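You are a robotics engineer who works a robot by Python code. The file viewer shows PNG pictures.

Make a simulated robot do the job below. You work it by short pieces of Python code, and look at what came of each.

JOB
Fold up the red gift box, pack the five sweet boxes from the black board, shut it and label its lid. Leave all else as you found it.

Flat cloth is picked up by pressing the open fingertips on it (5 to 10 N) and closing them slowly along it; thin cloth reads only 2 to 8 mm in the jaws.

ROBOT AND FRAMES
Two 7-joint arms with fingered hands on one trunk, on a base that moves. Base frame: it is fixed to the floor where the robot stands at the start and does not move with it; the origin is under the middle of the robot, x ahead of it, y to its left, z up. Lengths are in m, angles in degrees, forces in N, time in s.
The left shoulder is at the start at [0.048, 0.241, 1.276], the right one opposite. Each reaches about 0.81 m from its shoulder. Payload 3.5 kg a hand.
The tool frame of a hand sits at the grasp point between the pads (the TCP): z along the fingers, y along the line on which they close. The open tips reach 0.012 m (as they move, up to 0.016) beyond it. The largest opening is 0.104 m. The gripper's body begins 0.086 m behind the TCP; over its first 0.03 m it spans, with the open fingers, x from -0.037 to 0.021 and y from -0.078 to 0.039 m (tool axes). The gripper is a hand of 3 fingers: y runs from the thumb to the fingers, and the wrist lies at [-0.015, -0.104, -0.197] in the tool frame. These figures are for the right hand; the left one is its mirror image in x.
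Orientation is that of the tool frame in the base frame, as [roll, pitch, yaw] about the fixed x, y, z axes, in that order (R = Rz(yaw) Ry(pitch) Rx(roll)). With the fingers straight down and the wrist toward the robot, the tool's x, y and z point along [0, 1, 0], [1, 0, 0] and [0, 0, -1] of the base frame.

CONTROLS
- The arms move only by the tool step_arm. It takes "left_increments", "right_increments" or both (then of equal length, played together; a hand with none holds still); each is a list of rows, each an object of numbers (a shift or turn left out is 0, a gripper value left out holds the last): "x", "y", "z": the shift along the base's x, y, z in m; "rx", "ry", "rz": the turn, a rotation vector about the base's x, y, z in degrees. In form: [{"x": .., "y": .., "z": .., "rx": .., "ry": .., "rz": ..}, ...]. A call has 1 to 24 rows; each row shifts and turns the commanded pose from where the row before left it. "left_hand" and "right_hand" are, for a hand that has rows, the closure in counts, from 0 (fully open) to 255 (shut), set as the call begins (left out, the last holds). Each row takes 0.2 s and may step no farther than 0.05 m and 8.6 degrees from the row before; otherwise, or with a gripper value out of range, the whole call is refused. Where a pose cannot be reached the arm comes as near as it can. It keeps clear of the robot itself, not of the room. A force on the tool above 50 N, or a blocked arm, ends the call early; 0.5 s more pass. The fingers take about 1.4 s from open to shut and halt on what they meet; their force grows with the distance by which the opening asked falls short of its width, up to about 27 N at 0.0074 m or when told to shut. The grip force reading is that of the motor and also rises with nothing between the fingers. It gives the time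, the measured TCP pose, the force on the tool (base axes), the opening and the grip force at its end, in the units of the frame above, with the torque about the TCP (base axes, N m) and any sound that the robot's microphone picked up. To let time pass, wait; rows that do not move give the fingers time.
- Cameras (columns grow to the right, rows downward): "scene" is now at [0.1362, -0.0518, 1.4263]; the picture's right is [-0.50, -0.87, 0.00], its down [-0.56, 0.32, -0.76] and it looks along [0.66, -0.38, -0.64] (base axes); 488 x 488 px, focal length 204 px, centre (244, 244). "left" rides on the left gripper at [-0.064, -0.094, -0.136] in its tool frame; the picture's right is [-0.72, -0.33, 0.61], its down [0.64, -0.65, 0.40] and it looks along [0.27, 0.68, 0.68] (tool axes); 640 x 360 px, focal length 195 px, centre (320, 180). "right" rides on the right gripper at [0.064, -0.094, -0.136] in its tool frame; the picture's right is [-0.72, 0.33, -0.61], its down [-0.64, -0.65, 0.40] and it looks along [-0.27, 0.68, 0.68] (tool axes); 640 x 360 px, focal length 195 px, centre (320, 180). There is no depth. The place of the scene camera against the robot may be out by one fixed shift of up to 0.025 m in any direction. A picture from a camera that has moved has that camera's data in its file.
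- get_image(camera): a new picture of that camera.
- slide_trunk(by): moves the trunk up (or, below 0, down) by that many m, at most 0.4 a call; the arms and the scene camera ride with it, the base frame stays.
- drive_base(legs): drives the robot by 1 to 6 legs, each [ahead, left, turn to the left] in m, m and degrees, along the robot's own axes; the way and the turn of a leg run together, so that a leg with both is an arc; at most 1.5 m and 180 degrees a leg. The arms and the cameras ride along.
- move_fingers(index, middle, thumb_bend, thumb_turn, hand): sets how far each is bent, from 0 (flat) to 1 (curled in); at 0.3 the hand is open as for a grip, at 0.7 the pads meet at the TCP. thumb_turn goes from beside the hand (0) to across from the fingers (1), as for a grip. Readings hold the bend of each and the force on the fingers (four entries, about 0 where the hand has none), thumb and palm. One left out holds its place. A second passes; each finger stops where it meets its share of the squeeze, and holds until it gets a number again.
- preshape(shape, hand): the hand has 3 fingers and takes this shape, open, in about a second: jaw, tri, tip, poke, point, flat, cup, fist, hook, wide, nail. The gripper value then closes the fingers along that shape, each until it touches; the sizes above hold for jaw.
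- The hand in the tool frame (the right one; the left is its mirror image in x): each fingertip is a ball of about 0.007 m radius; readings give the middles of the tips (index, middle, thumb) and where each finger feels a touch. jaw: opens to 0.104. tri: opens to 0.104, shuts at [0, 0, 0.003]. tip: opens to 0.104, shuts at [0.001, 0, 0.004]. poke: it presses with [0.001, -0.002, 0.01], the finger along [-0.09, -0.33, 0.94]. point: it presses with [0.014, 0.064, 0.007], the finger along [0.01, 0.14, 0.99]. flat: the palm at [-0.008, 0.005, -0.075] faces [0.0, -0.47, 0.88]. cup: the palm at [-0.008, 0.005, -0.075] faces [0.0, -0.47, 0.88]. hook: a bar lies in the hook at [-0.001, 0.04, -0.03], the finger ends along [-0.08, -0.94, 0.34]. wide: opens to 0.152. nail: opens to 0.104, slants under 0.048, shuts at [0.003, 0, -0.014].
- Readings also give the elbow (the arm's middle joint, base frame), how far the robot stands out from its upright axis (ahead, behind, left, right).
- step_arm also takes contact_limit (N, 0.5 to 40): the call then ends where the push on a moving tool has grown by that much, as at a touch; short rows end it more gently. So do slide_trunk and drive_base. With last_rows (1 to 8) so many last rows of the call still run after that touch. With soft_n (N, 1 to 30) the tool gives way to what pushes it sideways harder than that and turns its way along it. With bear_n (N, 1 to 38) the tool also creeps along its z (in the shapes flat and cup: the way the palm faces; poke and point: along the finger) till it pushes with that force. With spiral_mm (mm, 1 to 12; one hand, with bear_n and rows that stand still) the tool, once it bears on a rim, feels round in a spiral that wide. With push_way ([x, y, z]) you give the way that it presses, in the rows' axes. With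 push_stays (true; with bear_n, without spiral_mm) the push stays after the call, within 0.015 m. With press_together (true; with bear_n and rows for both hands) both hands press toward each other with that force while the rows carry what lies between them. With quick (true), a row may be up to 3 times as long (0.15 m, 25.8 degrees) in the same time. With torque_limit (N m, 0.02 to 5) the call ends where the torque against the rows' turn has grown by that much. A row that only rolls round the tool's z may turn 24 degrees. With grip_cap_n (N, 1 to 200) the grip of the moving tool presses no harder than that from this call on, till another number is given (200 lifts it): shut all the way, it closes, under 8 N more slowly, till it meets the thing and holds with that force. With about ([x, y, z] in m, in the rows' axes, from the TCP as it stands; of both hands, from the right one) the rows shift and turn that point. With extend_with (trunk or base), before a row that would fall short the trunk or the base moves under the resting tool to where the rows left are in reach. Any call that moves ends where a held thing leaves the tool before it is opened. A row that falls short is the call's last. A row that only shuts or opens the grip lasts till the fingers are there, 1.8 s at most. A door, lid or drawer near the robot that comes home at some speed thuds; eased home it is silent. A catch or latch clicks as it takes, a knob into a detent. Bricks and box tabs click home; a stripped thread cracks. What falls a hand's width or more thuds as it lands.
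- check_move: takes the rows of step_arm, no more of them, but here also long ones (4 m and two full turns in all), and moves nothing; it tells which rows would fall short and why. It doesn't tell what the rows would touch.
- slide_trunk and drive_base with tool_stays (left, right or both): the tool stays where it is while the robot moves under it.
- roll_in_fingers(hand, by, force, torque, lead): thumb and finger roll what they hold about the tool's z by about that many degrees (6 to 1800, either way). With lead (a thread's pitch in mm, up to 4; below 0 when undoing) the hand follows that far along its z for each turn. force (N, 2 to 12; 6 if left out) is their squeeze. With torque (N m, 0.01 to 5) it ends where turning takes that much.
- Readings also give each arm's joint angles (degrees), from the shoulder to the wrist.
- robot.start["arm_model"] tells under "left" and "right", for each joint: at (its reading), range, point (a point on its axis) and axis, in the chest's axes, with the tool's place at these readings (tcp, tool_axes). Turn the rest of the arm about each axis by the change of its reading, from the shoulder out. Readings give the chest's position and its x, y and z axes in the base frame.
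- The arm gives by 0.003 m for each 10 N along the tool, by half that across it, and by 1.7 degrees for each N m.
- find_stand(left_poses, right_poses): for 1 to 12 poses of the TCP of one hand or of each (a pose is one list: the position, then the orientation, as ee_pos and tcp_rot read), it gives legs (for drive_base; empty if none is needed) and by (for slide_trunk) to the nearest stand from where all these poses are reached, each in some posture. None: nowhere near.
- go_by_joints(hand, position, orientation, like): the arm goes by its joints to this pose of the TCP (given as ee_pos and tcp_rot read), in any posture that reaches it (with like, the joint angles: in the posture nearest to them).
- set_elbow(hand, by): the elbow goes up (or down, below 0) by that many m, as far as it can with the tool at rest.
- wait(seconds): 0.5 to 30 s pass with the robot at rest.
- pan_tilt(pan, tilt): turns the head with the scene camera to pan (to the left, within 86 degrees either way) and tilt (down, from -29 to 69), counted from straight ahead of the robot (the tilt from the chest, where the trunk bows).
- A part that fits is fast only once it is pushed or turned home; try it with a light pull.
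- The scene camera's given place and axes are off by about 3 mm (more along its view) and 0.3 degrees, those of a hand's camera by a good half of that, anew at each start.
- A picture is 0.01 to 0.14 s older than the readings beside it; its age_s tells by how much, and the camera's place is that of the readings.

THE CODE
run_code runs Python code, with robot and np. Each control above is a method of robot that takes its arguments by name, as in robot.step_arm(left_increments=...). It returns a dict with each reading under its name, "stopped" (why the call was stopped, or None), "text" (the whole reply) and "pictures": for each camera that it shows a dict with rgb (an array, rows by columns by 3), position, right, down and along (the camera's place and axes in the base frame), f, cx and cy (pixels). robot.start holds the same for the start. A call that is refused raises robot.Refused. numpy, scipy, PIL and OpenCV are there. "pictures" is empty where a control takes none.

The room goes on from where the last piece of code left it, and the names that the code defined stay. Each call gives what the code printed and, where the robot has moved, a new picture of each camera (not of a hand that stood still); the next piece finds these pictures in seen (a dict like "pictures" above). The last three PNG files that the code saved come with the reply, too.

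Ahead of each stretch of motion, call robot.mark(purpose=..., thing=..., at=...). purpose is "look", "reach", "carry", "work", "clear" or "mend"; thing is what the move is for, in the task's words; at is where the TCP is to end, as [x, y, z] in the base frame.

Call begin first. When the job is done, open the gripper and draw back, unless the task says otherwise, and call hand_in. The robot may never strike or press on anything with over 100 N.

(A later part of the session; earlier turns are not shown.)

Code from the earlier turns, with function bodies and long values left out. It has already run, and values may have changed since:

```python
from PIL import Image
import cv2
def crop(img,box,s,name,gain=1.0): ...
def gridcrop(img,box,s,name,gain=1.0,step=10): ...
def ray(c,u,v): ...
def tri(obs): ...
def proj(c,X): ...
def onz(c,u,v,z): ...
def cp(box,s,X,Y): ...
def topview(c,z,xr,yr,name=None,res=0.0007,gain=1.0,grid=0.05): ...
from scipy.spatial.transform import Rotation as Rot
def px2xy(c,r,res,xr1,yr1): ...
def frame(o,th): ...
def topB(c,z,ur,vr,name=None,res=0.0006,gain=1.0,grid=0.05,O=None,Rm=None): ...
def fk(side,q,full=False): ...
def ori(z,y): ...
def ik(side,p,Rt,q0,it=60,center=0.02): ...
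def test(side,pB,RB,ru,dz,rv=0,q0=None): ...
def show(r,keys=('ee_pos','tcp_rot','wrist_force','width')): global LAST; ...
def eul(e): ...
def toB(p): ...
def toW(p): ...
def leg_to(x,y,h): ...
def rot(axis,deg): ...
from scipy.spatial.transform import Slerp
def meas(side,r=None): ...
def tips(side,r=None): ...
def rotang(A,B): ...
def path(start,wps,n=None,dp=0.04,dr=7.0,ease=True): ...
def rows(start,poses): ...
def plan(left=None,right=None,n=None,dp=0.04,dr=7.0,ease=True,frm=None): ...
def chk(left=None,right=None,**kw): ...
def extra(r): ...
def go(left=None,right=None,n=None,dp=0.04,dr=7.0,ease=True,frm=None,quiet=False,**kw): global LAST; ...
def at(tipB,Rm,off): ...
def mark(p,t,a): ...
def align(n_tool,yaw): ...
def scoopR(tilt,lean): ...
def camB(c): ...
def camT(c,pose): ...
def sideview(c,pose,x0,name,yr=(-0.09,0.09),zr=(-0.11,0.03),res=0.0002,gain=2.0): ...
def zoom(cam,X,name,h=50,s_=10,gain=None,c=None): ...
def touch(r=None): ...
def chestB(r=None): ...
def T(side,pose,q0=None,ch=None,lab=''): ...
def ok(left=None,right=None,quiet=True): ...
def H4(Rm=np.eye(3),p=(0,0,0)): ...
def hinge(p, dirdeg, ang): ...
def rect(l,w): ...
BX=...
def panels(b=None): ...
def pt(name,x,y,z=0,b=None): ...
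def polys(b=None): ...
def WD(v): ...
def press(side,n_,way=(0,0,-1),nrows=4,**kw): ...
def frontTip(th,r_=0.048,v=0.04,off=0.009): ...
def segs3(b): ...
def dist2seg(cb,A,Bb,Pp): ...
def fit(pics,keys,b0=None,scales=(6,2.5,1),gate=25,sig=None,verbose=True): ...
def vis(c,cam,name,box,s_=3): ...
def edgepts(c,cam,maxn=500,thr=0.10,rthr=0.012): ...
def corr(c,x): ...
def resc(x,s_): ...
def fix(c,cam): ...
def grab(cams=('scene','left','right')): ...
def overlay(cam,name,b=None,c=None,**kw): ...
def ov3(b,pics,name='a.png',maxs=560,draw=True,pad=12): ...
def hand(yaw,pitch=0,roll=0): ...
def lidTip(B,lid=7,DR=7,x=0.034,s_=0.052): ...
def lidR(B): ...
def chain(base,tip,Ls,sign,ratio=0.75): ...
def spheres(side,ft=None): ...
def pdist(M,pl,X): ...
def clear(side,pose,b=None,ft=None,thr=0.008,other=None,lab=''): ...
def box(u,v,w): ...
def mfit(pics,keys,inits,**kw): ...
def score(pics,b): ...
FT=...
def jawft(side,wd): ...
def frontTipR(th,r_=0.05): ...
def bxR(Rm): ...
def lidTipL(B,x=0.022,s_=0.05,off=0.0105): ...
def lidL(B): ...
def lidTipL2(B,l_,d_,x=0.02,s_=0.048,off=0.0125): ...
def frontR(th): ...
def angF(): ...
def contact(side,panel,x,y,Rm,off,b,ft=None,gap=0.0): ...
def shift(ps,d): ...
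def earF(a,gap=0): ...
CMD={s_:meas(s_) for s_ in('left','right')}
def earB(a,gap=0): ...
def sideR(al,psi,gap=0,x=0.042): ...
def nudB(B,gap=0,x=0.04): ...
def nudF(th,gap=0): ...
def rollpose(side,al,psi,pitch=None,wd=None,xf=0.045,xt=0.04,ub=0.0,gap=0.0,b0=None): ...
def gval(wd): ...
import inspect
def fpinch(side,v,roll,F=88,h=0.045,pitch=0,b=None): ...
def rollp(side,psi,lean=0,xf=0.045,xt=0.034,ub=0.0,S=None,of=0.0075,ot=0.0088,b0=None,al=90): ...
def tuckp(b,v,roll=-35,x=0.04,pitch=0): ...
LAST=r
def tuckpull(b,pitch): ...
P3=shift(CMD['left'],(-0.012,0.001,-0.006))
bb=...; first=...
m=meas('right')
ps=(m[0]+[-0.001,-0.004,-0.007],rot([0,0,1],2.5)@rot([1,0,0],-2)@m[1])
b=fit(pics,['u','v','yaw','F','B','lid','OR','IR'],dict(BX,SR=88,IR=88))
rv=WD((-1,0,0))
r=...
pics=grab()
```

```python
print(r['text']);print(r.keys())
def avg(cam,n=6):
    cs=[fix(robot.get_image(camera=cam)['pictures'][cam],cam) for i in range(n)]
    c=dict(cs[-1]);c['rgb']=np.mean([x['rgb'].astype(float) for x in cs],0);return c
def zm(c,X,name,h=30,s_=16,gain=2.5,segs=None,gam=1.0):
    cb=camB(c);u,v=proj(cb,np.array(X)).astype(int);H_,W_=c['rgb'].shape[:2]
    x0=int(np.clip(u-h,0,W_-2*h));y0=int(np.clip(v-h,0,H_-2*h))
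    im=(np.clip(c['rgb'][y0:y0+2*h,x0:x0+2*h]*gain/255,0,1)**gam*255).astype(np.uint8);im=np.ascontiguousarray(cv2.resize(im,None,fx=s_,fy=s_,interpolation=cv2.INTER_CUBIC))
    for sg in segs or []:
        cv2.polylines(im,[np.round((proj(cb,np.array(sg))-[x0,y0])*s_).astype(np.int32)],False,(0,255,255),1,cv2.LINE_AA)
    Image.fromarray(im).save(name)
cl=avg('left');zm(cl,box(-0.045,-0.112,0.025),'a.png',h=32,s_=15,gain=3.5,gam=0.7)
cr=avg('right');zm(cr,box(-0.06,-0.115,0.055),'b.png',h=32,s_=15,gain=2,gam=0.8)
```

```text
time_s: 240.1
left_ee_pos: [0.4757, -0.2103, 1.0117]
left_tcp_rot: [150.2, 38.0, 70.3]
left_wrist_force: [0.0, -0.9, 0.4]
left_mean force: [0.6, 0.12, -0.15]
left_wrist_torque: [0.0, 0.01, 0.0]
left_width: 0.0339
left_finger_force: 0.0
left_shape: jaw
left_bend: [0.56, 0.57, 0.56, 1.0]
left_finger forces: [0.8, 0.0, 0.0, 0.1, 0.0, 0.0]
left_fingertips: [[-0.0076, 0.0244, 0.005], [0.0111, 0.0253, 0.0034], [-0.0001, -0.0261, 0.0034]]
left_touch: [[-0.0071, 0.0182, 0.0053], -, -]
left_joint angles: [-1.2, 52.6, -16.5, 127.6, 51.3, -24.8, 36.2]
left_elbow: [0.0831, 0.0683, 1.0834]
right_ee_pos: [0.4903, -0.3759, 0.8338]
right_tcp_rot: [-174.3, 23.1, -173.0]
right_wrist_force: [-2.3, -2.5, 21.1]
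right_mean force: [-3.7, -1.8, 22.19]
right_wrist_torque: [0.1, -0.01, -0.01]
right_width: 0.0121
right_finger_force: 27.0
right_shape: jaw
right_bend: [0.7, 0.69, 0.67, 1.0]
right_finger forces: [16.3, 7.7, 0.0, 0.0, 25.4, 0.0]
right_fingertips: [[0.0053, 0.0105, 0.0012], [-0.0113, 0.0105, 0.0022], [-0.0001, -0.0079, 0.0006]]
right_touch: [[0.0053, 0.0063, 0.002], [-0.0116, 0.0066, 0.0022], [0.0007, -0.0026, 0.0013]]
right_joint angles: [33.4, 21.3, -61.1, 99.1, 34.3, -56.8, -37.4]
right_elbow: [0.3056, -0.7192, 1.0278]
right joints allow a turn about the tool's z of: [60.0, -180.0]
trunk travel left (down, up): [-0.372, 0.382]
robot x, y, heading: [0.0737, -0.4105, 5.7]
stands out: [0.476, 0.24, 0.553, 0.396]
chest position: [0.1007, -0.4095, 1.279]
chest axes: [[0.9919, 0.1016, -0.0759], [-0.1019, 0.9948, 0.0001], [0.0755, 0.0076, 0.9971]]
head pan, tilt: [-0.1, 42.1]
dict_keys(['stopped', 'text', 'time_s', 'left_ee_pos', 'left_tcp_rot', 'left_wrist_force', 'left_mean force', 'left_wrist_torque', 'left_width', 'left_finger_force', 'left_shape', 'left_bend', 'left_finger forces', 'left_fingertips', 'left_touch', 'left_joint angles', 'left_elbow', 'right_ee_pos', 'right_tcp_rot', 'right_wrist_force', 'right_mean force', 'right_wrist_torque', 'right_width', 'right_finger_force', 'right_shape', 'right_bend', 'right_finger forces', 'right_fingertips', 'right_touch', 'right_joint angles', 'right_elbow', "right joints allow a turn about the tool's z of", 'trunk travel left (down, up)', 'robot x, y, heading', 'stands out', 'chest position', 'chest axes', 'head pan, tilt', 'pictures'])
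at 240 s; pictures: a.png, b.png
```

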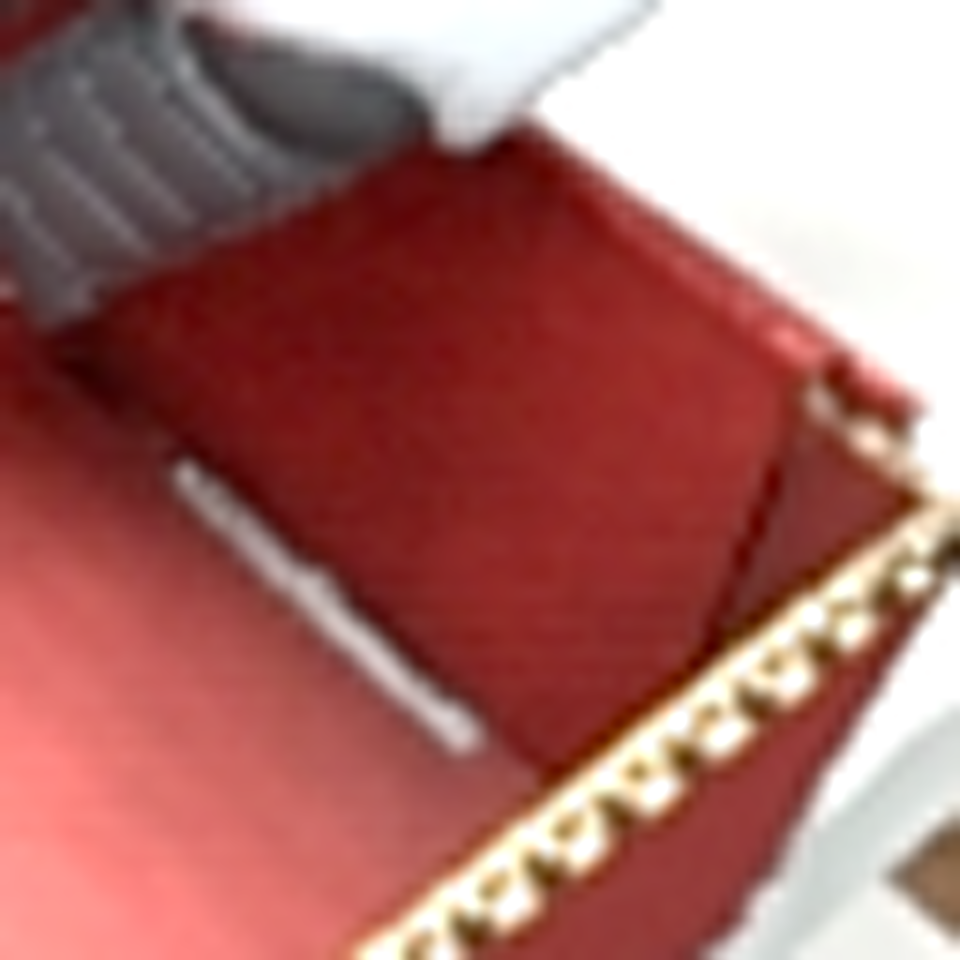

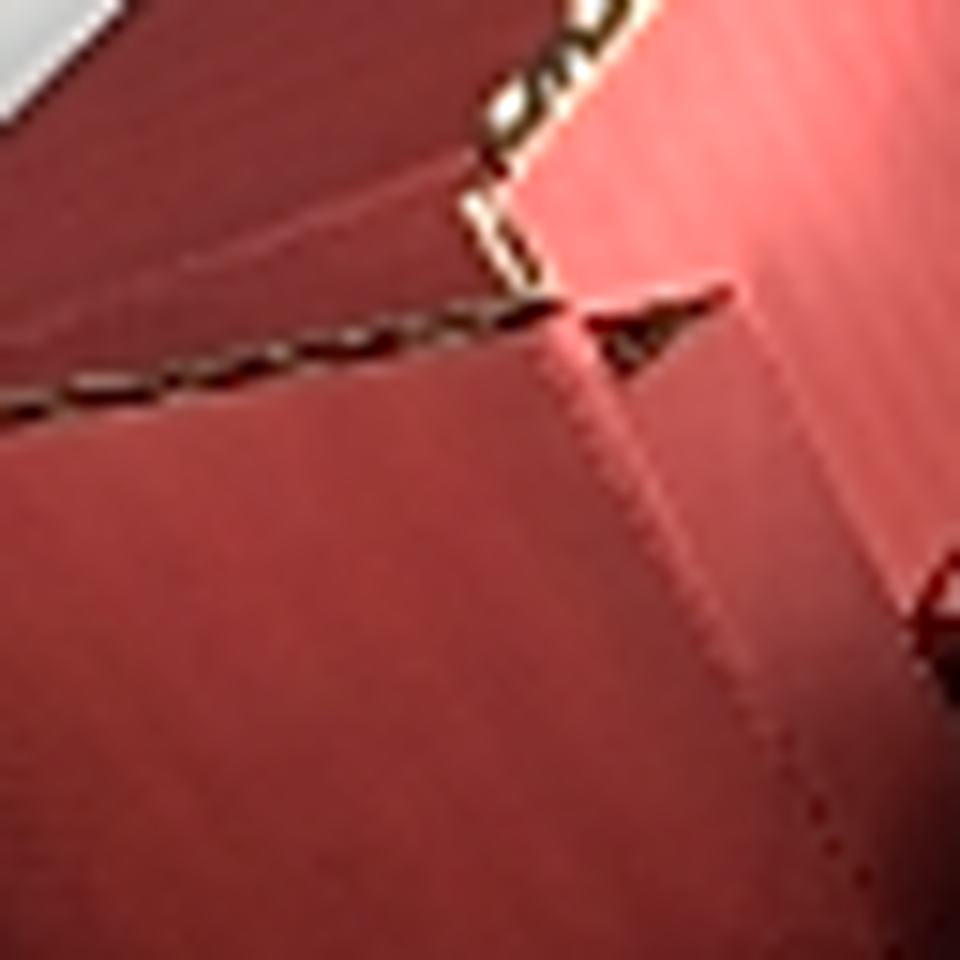

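```python
r=robot.step_arm(right_increments=[{'rx':1.5*rv[0],'ry':1.5*rv[1],'rz':1.5*rv[2]}]*3+[{'x':0}]*4,bear_n=34,push_way=WD((0,0,-1)));extra(r);show(r);touch(r);CMD['right']=meas('right')
cl=avg('left');zm(cl,box(-0.045,-0.112,0.025),'a.png',h=32,s_=15,gain=3.5,gam=0.7)
cr=avg('right');zm(cr,box(-0.06,-0.115,0.055),'b.png',h=32,s_=15,gain=2,gam=0.8)
```

```text
>> right joints allow a turn about the tool's z of: [70.0, -130.0]
t 241.8 stopped: None
L B [-0.0726  0.1584  0.2147] z [ 0.22 -0.7  -0.68] y [ 0.91 -0.1   0.39] F [ 0.2 -0.1 -0.1] w 0.0361 ff [0.3, 0.1, 0.0, 0.0, 0.0, 0.1] q [ -1.  53. -17. 128.  51. -25.  36.]
R B [-0.0722 -0.0043  0.0325] z [ 0.4  -0.15 -0.9 ] y [ 0.02  0.99 -0.16] F [-3.9 -2.9 33. ] w 0.0117 ff [18.4, 6.6, 0.0, 0.1, 27.0, 0.0] q [ 35.  19. -63.  98.  31. -61. -36.]
['right_touch: [[0.0051, 0.0041, 0.0023], [-0.0101, 0.0035, 0.0023], [-0.0007, -0.0052, 0.0008]]']
at 242 s; pictures: scene, right, a.png, b.png
```

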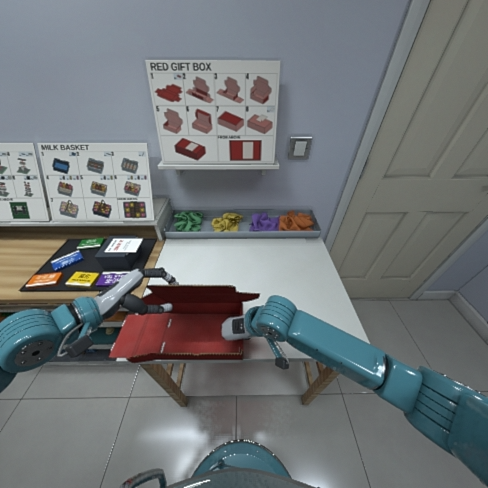

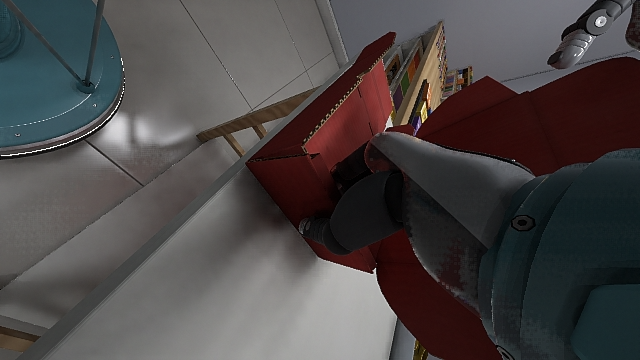

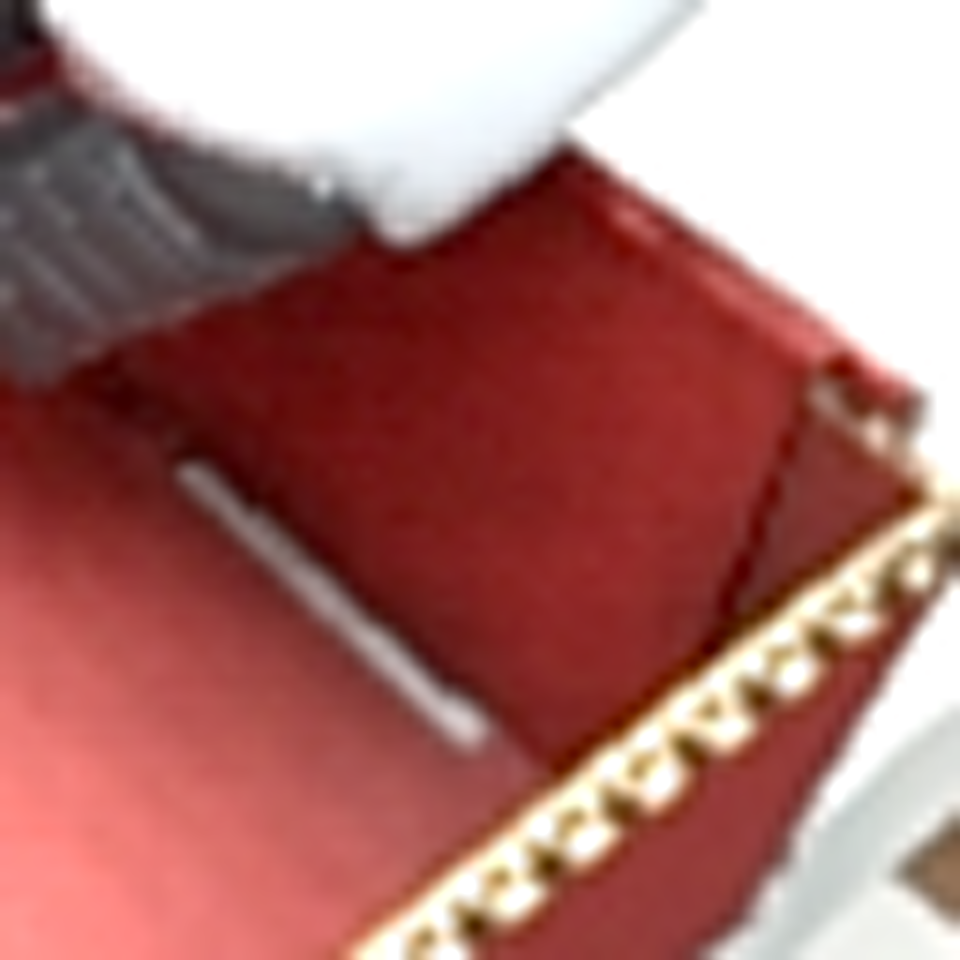

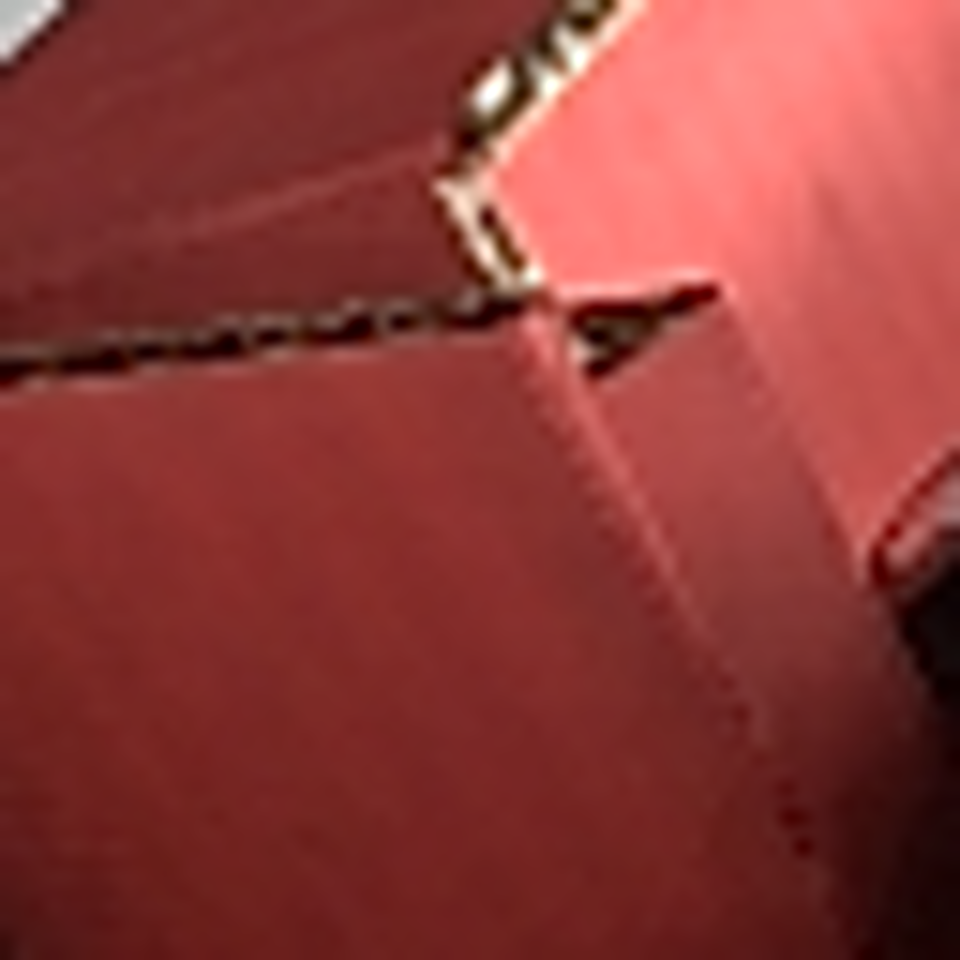

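```python
pics=dict(scene=avg('scene',3),left=cl,right=cr)
for k in pics: pics[k]=dict(pics[k],rgb=np.clip(pics[k]['rgb'],0,255).astype(np.uint8))
b=fit(pics,['u','v','yaw','F','B','lid','OR'],dict(BX,SR=70,IR=110));BX.update({k:b[k] for k in('u','v','yaw','F','B','lid')})
def zorg(c,X,h):
    cb=camB(c);u,v=proj(cb,np.array(X)).astype(int);H_,W_=c['rgb'].shape[:2]
    return np.array([int(np.clip(u-h,0,W_-2*h)),int(np.clip(v-h,0,H_-2*h))])
def onplane(c,px,ax,val,b=None):
    cb=camB(c);M=panels(b)['base'][0];Mi=np.linalg.inv(M)
    d=cb['along']+cb['right']*(px[0]-cb['cx'])/cb['f']+cb['down']*(px[1]-cb['cy'])/cb['f']
    o=Mi[:3,:3]@cb['position']+Mi[:3,3];d=Mi[:3,:3]@d
    return o+d*(val-o[ax])/d[ax]
X=box(-0.06,-0.115,0.055);zm(cr,X,'b.png',h=32,s_=15,gain=2,gam=0.8,segs=[np.vstack([polys(b)[k],polys(b)[k][:1]]) for k in('OR','SR','FR','F')]);o_r=zorg(cr,X,32)
X=box(-0.045,-0.112,0.025);zm(cl,X,'a.png',h=32,s_=15,gain=3.5,gam=0.7,segs=[np.vstack([polys(b)[k],polys(b)[k][:1]]) for k in('IR','SR','base')]);o_l=zorg(cl,X,32)
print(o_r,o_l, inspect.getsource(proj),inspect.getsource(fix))
zm(cl,box(0,0.112,0),'c.png',h=32,s_=15,gain=2.5,gam=0.8)
```

```text
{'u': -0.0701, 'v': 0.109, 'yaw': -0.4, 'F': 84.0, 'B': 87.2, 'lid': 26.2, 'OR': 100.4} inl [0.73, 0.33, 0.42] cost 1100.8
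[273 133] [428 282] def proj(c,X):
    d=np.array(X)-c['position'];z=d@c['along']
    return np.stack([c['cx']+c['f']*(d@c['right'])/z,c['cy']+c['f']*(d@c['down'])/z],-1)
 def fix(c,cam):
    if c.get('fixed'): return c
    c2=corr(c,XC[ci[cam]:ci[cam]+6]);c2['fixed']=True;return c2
at 242 s; pictures: b.png, a.png, c.png
```

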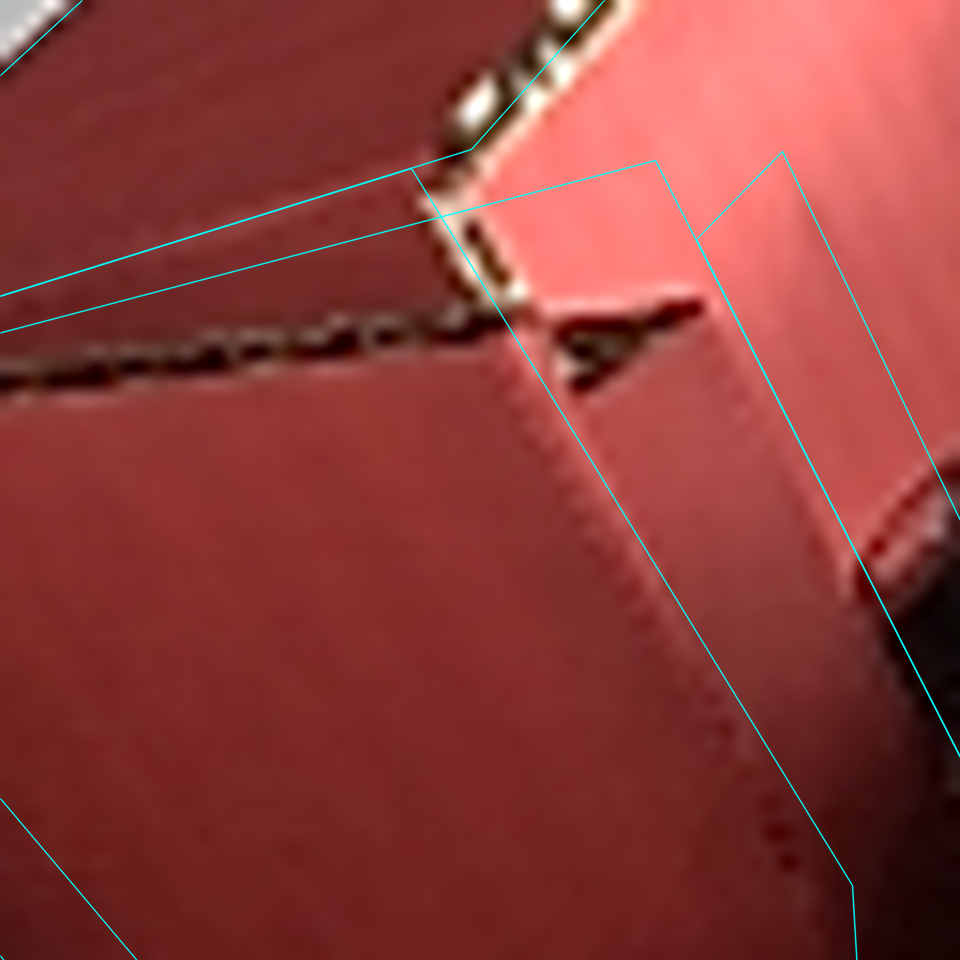

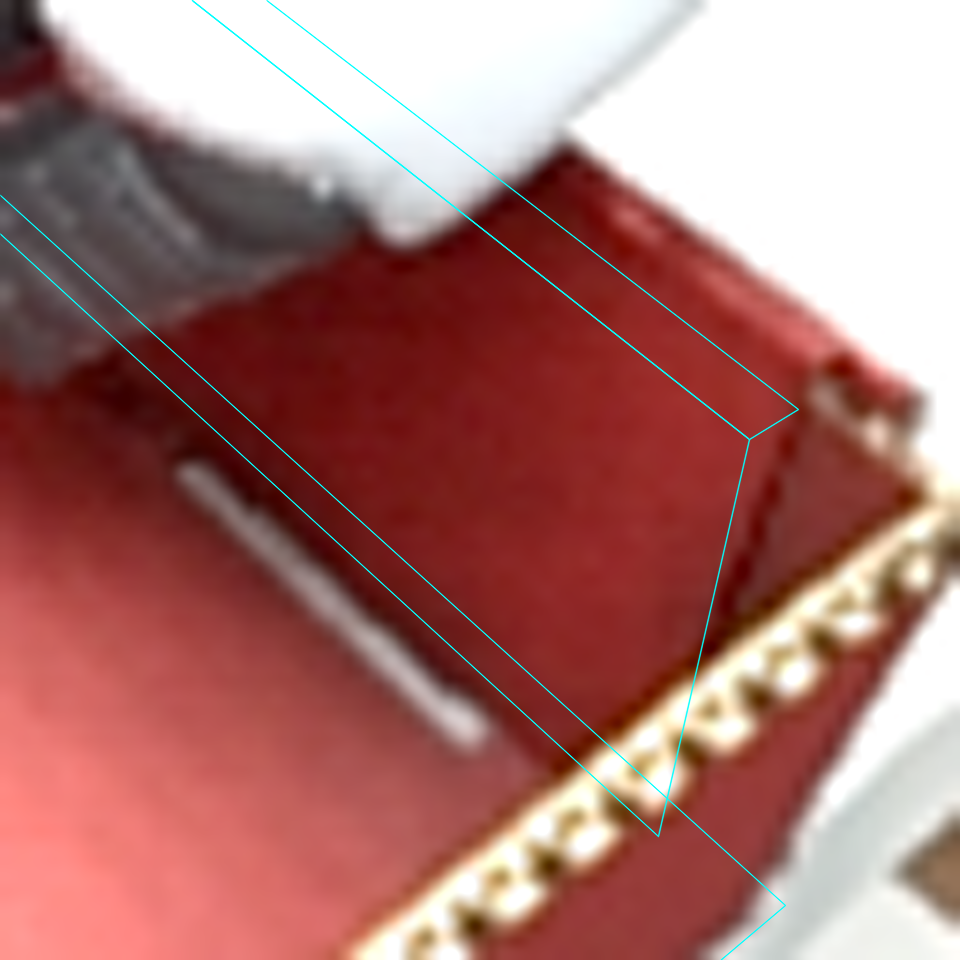

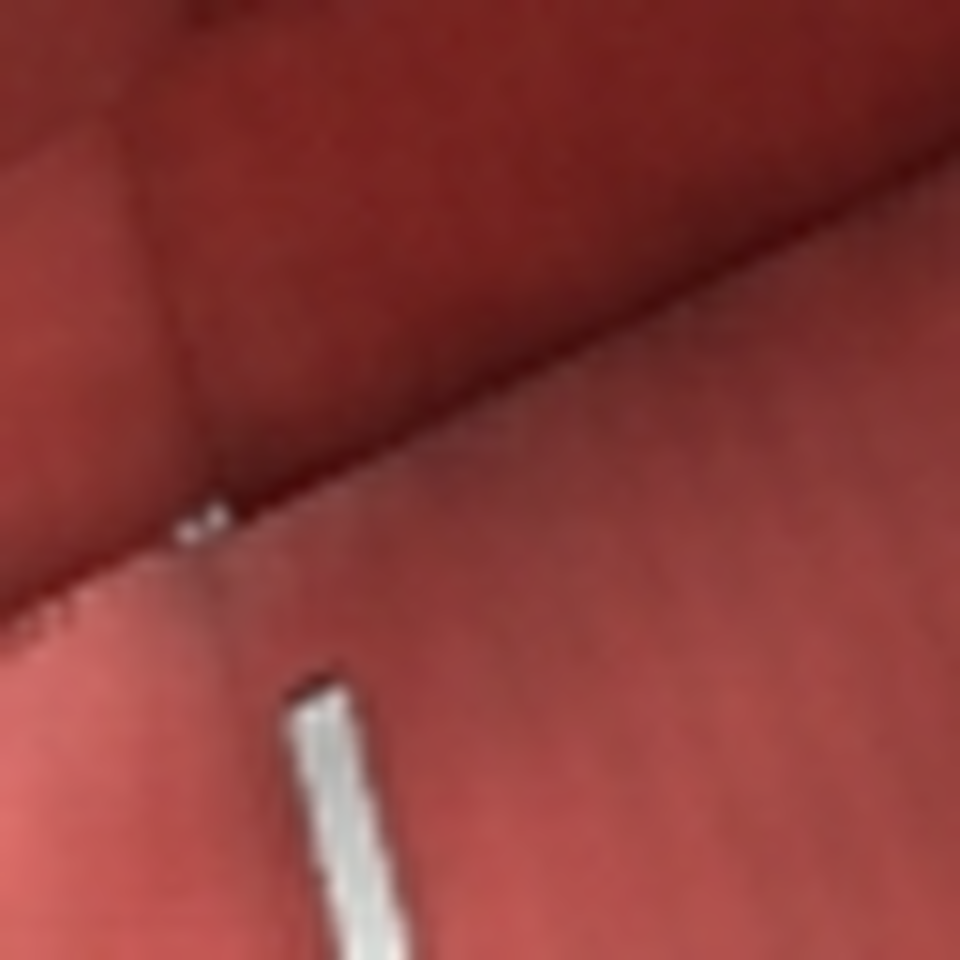

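```python
px=lambda o,p,s=15:o+(np.array(p)+0.5)/s-0.5+0.5
for nm,p,u_ in(('spine outer',(578,395),-0.066),('spine inner',(705,310),-0.066),('O top',(505,340),-0.070),('O low',(0,398),-0.070),('O top inner',(545,315),-0.070),('ear top',(500,300),-0.069)):
    print(nm,(onplane(cr,px(o_r,p),0,u_)*1000).round(1))
for nm,p in(('strip far',(185,465)),('strip near',(470,735)),('step',(255,520)),('step2',(455,700))):
    print(nm,(onplane(cl,px(o_l,p),2,0)*1000).round(1),(onplane(cl,px(o_l,p),1,-0.111)*1000).round(1))
o2=zorg(cl,box(0,0.112,0),32)
for p in((285,715),(345,690),(205,540),(250,770)):print((onplane(cl,px(o2,p),2,0)*1000).round(1))
print(camB(cl)['position'],camB(cr)['position'])
Mi=np.linalg.inv(panels(BX)['base'][0]);print((tips('right')@Mi[:3,:3].T+Mi[:3,3]).round(4))
```

```text
spine outer [ -66.  -118.    65.8]
spine inner [ -66.  -112.8   69.2]
O top [ -70.  -119.7   65.4]
O low [ -70.  -119.6   34.4]
O top inner [ -70.  -118.2   66.5]
ear top [ -69.  -115.    61.4]
strip far [ -21.8 -109.7    0. ] [ -21.  -111.    -1.9]
strip near [ -49.5 -109.4    0. ] [ -48.8 -111.    -2.3]
step [ -28.4 -110.6    0. ] [ -28.1 -111.    -0.6]
step2 [ -47.  -111.1    0. ] [ -47.1 -111.     0.1]
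[ 50.4 115.7   0. ]
[ 49.7 110.1   0. ]
[ 69.2 119.3   0. ]
[ 47.4 119.8   0. ]
[-0.2117  0.2165  0.31  ] [-0.1876 -0.0831  0.1456]
[[-0.0051 -0.1059  0.0247]
 [ 0.0091 -0.1049  0.0308]
 [-0.0005 -0.1229  0.0299]]
at 242 s; pictures: none, as the robot has not moved
```

```python
BX.update(OR=90,SR=57,IR=123,FR=90,BR=90)
bl=dict(BX,B=86,lid=17)
THB=np.array([0,-0.0185,0.0048])  # back of the thumb's last link (tool frame)
def spress(side,k,ub,yaw,pitch,lean=0,dz=0,dv=0,b=None):
    b=BX if b is None else b
    sg=-1 if k=='R' else 1
    X=pt('base',ub,sg*(0.1125+dv),0.0705+dz,b)
    Rm=rot([0,0,1],b['yaw'])@rot([0,1,0],-lean)@hand(yaw,pitch)
    return at(X,Rm,THB)
tch=np.mean(LAST['right_touch'][:2],0) if not isinstance(LAST['right_touch'],str) else None
m=meas('right');c0=m[0]+m[1]@[0,0,0.002]
def rhold(lean,pitch,dz=0.0): 
    Rm=rot([0,0,1],BX['yaw'])@rot([0,1,0],-lean)@hand(90,pitch);return at(c0+[0,0,dz],Rm,[0,0,0.002])
for lean,pit in((4,5),(0,12)):
  RH=rhold(lean,pit);T('right',RH);clear('right',RH,bl,thr=0.015)
  for yaw,ub,ln in((-75,-0.048,0),(-82,-0.048,10),(-70,-0.042,0),(-80,-0.045,20)):
    ps=spress('left','R',ub,yaw,38,ln);T('left',ps,lab=f'{yaw} {ub} {ln}');clear('left',ps,bl,FT['shutL'],thr=0.012,other=(RH,None))
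print(c0)
```

```text
[ 39.  21. -58.  84.  68. -56. -51.] e 0.0 0.0 margin 44 elbow [-0.27 -0.32  0.25] wrist [-0.09 -0.13  0.22]
 [(-6, 'OR', 'thumbtip'), (-2, 'OR', 'thumb2'), (-1, 'IR', 'indextip'), (-1, 'IR', 'middletip'), (0, 'BR', 'thumbtip'), (1, 'FR', 'thumbtip'), (1, 'IR', 'index2')]
-75 -0.048 0 [  57.   39. -102.   99.   39.   12.   12.] e 0.0 0.0 margin 45 elbow [-0.25  0.41  0.32] wrist [-0.17  0.18  0.18]
 [(-5, 'other:palm', 'middle1'), (0, 'SR', 'thumbtip'), (2, 'IR', 'thumbtip'), (2, 'SR', 'thumb2'), (3, 'IR', 'thumb2'), (3, 'OR', 'thumbtip'), (6, 'FR', 'thumbtip')]
-82 -0.048 10 [  58.   39. -102.   97.   23.   16.   17.] e 0.0 0.0 margin 45 elbow [-0.25  0.41  0.32] wrist [-0.16  0.19  0.17]
 [(1, 'SR', 'thumbtip'), (2, 'IR', 'thumbtip'), (2, 'SR', 'thumb2'), (3, 'IR', 'thumb2'), (3, 'OR', 'thumbtip'), (5, 'other:palm', 'middle1'), (7, 'FR', 'thumbtip')]
-70 -0.042 0 [ 50.  40. -93. 101.  49.   7.  -0.] e 0.0 0.0 margin 43 elbow [-0.27  0.41  0.3 ] wrist [-0.18  0.18  0.18]
 [(-11, 'other:palm', 'middle1'), (0, 'SR', 'thumbtip'), (2, 'IR', 'thumbtip'), (2, 'SR', 'thumb2'), (3, 'IR', 'thumb2'), (3, 'OR', 'thumbtip'), (6, 'FR', 'thumbtip')]
-80 -0.045 20 [ 48.  40. -93.  99.  22.  14.   3.] e 0.0 0.0 margin 45 elbow [-0.27  0.41  0.3 ] wrist [-0.18  0.19  0.16]
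 [(0, 'SR', 'thumbtip'), (1, 'SR', 'thumb2'), (2, 'IR', 'thumb2'), (2, 'IR', 'thumbtip'), (3, 'OR', 'thumbtip'), (6, 'FR', 'thumbtip'), (7, 'OR', 'thumb2')]
 [ 38.  21. -55.  79.  80. -56. -61.] e 0.0 0.0 margin 44 elbow [-0.27 -0.32  0.25] wrist [-0.07 -0.15  0.2 ]
 [(-6, 'OR', 'thumbtip'), (-2, 'IR', 'indextip'), (-2, 'IR', 'middletip'), (-1, 'OR', 'thumb2'), (0, 'BR', 'thumbtip'), (0, 'IR', 'index2'), (1, 'FR', 'thumbtip')]
-75 -0.048 0 [  57.   39. -102.   99.   39.   12.   12.] e 0.0 0.0 margin 45 elbow [-0.25  0.41  0.32] wrist [-0.17  0.18  0.18]
 [(0, 'SR', 'thumbtip'), (2, 'IR', 'thumbtip'), (2, 'SR', 'thumb2'), (3, 'IR', 'thumb2'), (3, 'OR', 'thumbtip'), (3, 'other:palm', 'middle1'), (6, 'FR', 'thumbtip')]
-82 -0.048 10 [  58.   39. -102.   97.   23.   16.   17.] e 0.0 0.0 margin 45 elbow [-0.25  0.41  0.32] wrist [-0.16  0.19  0.17]
 [(1, 'SR', 'thumbtip'), (2, 'IR', 'thumbtip'), (2, 'SR', 'thumb2'), (3, 'IR', 'thumb2'), (3, 'OR', 'thumbtip'), (7, 'FR', 'thumbtip'), (7, 'OR', 'thumb2')]
-70 -0.042 0 [ 50.  40. -93. 101.  49.   7.  -0.] e 0.0 0.0 margin 43 elbow [-0.27  0.41  0.3 ] wrist [-0.18  0.18  0.18]
 [(-3, 'other:palm', 'middle1'), (0, 'SR', 'thumbtip'), (2, 'IR', 'thumbtip'), (2, 'SR', 'thumb2'), (3, 'IR', 'thumb2'), (3, 'OR', 'thumbtip'), (6, 'FR', 'thumbtip')]
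-80 -0.045 20 [ 48.  40. -93.  99.  22.  14.   3.] e 0.0 0.0 margin 45 elbow [-0.27  0.41  0.3 ] wrist [-0.18  0.19  0.16]
 [(0, 'SR', 'thumbtip'), (1, 'SR', 'thumb2'), (2, 'IR', 'thumb2'), (2, 'IR', 'thumbtip'), (3, 'OR', 'thumbtip'), (6, 'FR', 'thumbtip'), (7, 'OR', 'thumb2')]
[-0.0714 -0.0046  0.0307]
at 242 s; pictures: none, as the robot has not moved
```

```python
CMD['left']=meas('left');p0=CMD['left']
PS=spress('left','R',-0.045,-80,38,18,dv=-0.001)
pre=shift(PS,(-0.012,0.03,0.03))
sl=Slerp([0,1],Rot.from_matrix([p0[1],PS[1]]))
w1=(p0[0]-0.045*p0[1][:,2]+[0.015,0,0.005],p0[1])
w2=(np.array([-0.105,0.15,0.235]),sl(0.3).as_matrix())
w3=(np.array([-0.125,0.075,0.15]),sl(0.8).as_matrix())
for w in path(w1,[w2,w3,pre],dp=0.03,dr=12): clear('left',w,dict(BX,B=86,lid=19),jawft('left',0.03),thr=0.015,other=(meas('right'),None))
good=ok([w1,w2,w3,pre,PS],quiet=False)
if good:
    mark('reach','top of the right side wall',PS[0])
    go([w1],None,quiet=True)
    go([w2,w3,pre],None,left_hand=250)
    pics=grab();b=fit(pics,['u','v','yaw','F','B','lid'],dict(BX,lid=18));ov3(b,pics,'a.png')
```

```text
[(-1, 'T', 'middle2'), (3, 'T', 'middle1'), (6, 'T', 'middletip'), (12, 'T', 'index2'), (12, 'T', 'indextip')]
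 []
 []
 []
 []
 []
 [(9, 'other:palm', 'indextip')]
 [(-12, 'other:palm', 'middletip')]
 [(-18, 'other:palm', 'middle2')]
['every row is in reach', 'left fingertips at the last pose, as now bent (base frame): [[0.445, -0.41, 0.897], [0.461, -0.406, 0.903], [0.449, -0.368, 0.868]]']
  >> left joints allow a turn about the tool's z of: [0.0, -130.0]
  >> left joints allow a turn about the tool's z of: [230.0, -70.0]
  >> stops so far: 1, the hardest at 79 N
  >> stopped in row 12 (left hand): the force on the tool passed its limit at 79 N (the readings are from after the stop); the commanded pose is now the measured one
left err mm [15.1 49.9 39.4] deg 11.7
t 246.1 stopped: stopped in row 12 (left hand): the force on the tool passed its limit at 79 N (the readings are from after the stop); the commanded pose is now the measured one
L B [-0.1156  0.0663  0.1587] z [ 0.38 -0.64 -0.67] y [ 0.09 -0.69  0.71] F [1.5 5.  5.9] w 0.013 ff [22.0, 2.3, 0.0, 0.1, 20.4, 0.0] q [ 46.  58. -86. 114.  30.  17.   6.]
R B [-0.07   -0.0145  0.022 ] z [ 0.44 -0.11 -0.89] y [ 0.02  0.99 -0.12] F [-2.6 -2.6  5.8] w 0.0103 ff [17.9, 4.6, 0.0, 0.0, 21.0, 4.2] q [ 32.  22. -62.  98.  31. -54. -38.]
{'u': -0.053, 'v': 0.0983, 'yaw': -4.6, 'F': 85.0, 'B': 107.4, 'lid': 2.9} inl [0.42, 0.12, 0.26] cost 1880.6
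at 246 s; hardest force stop 79 N; pictures: scene, right, left, a.png
```

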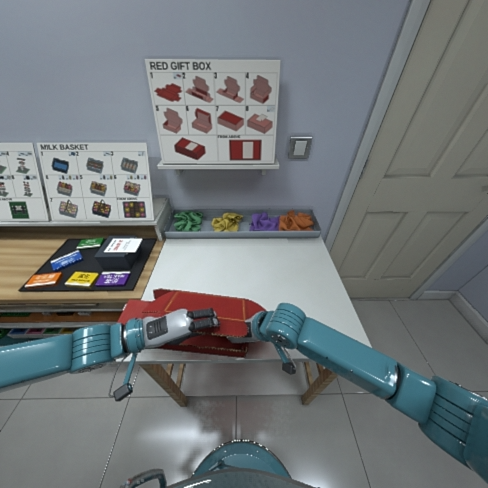

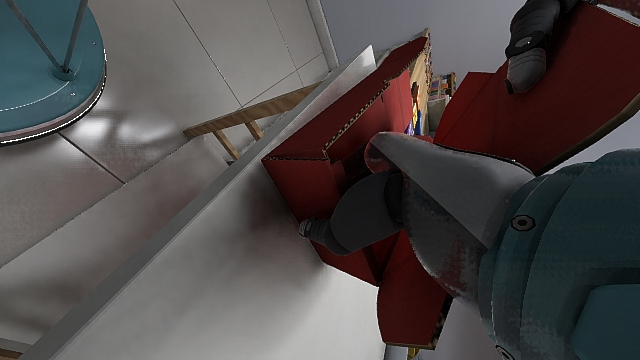

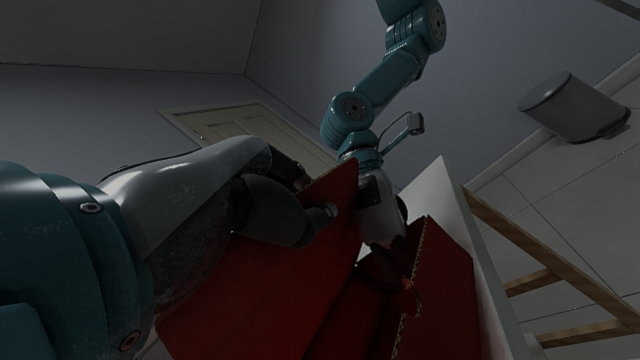

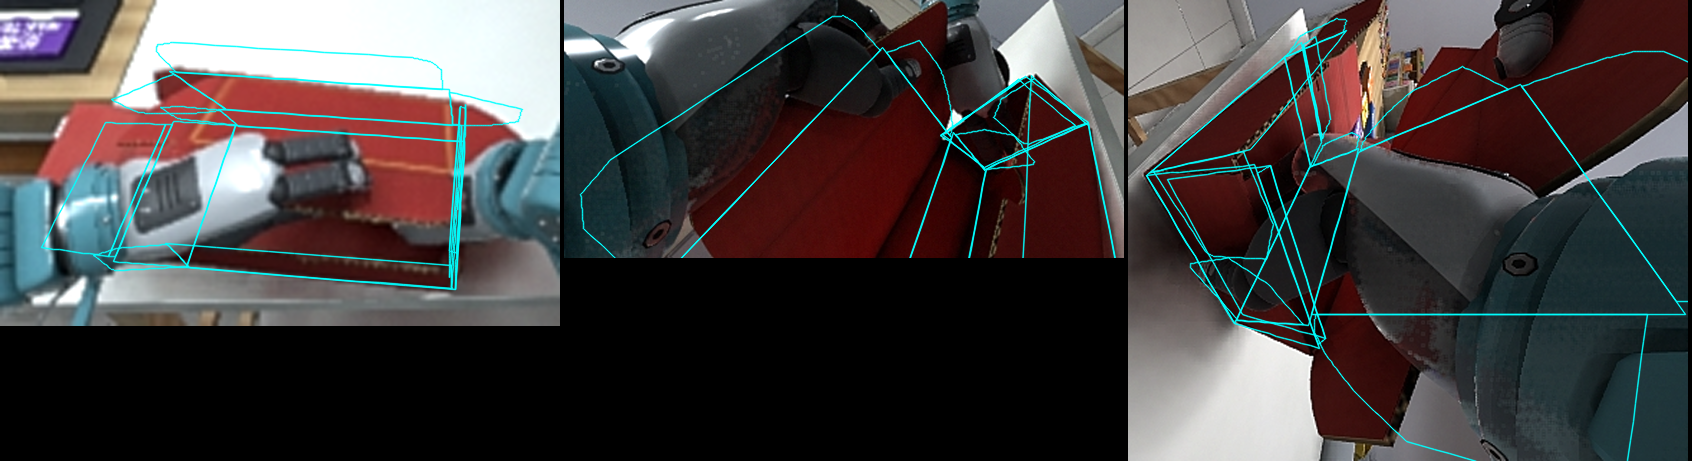

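```python
print(LAST['text'])
for k,g in(('scene',1.3),('left',2.4),('right',1.6)):
    c=avg(k,3);im=np.clip(c['rgb']*g,0,255).astype(np.uint8)
    if k=='scene': im=cv2.resize(im[260:400,90:330],None,fx=6,fy=6,interpolation=cv2.INTER_CUBIC)
    else: im=cv2.resize(im,None,fx=2.4,fy=2.4,interpolation=cv2.INTER_CUBIC)
    Image.fromarray(im).save(k+'.png')
```

```text
time_s: 246.1
left_ee_pos: [0.4405, -0.3076, 0.9567]
left_tcp_rot: [133.1, -11.7, 25.9]
left_wrist_force: [1.0, 5.1, 5.9]
left_wrist_torque: [-0.41, -0.21, 0.3]
left_width: 0.013
left_finger_force: 27.3
left_shape: jaw
left_bend: [0.63, 0.71, 0.72, 0.99]
left_finger forces: [22.0, 2.3, 0.0, 0.1, 20.4, 0.0]
left_fingertips: [[-0.0035, 0.018, 0.0027], [0.0107, 0.0078, 0.0006], [-0.0079, 0.0034, -0.0021]]
left_touch: [[-0.007, 0.0157, 0.0054], [0.0063, 0.0051, 0.0086], [-0.0055, 0.0073, -0.0038]]
left_joint angles: [46.2, 58.4, -86.1, 113.9, 30.3, 17.2, 6.3]
left_elbow: [0.197, 0.0846, 1.1401]
right_ee_pos: [0.4943, -0.3832, 0.82]
right_tcp_rot: [-172.6, 25.9, -171.7]
right_wrist_force: [-2.3, -2.9, 5.8]
right_wrist_torque: [0.53, -0.32, 0.02]
right_width: 0.0103
right_finger_force: 27.1
right_shape: jaw
right_bend: [0.7, 0.71, 0.66, 1.0]
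right_finger forces: [17.9, 4.6, 0.0, 0.0, 21.0, 4.2]
right_fingertips: [[0.0047, 0.009, 0.0023], [-0.0108, 0.0081, 0.0011], [-0.0014, -0.0098, 0.0028]]
right_touch: [[0.0043, 0.0049, 0.0025], [-0.01, 0.0031, 0.0028], [-0.0028, -0.0055, 0.0016]]
right_joint angles: [32.1, 22.1, -62.2, 98.4, 30.6, -54.1, -38.2]
right_elbow: [0.3013, -0.7213, 1.0263]
left joints allow a turn about the tool's z of: [230.0, -70.0]
trunk travel left (down, up): [-0.372, 0.382]
robot x, y, heading: [0.0738, -0.4106, 5.7]
stands out: [0.442, 0.24, 0.548, 0.4]
chest position: [0.1009, -0.4093, 1.2785]
chest axes: [[0.9919, 0.1013, -0.0766], [-0.1017, 0.9948, -0.0002], [0.0762, 0.008, 0.9971]]
head pan, tilt: [-0.1, 42.1]
stops so far: 1, the hardest at 79 N
stopped in row 12 (left hand): the force on the tool passed its limit at 79 N (the readings are from after the stop); the commanded pose is now the measured one
at 246 s; pictures: scene.png, left.png, right.png
```

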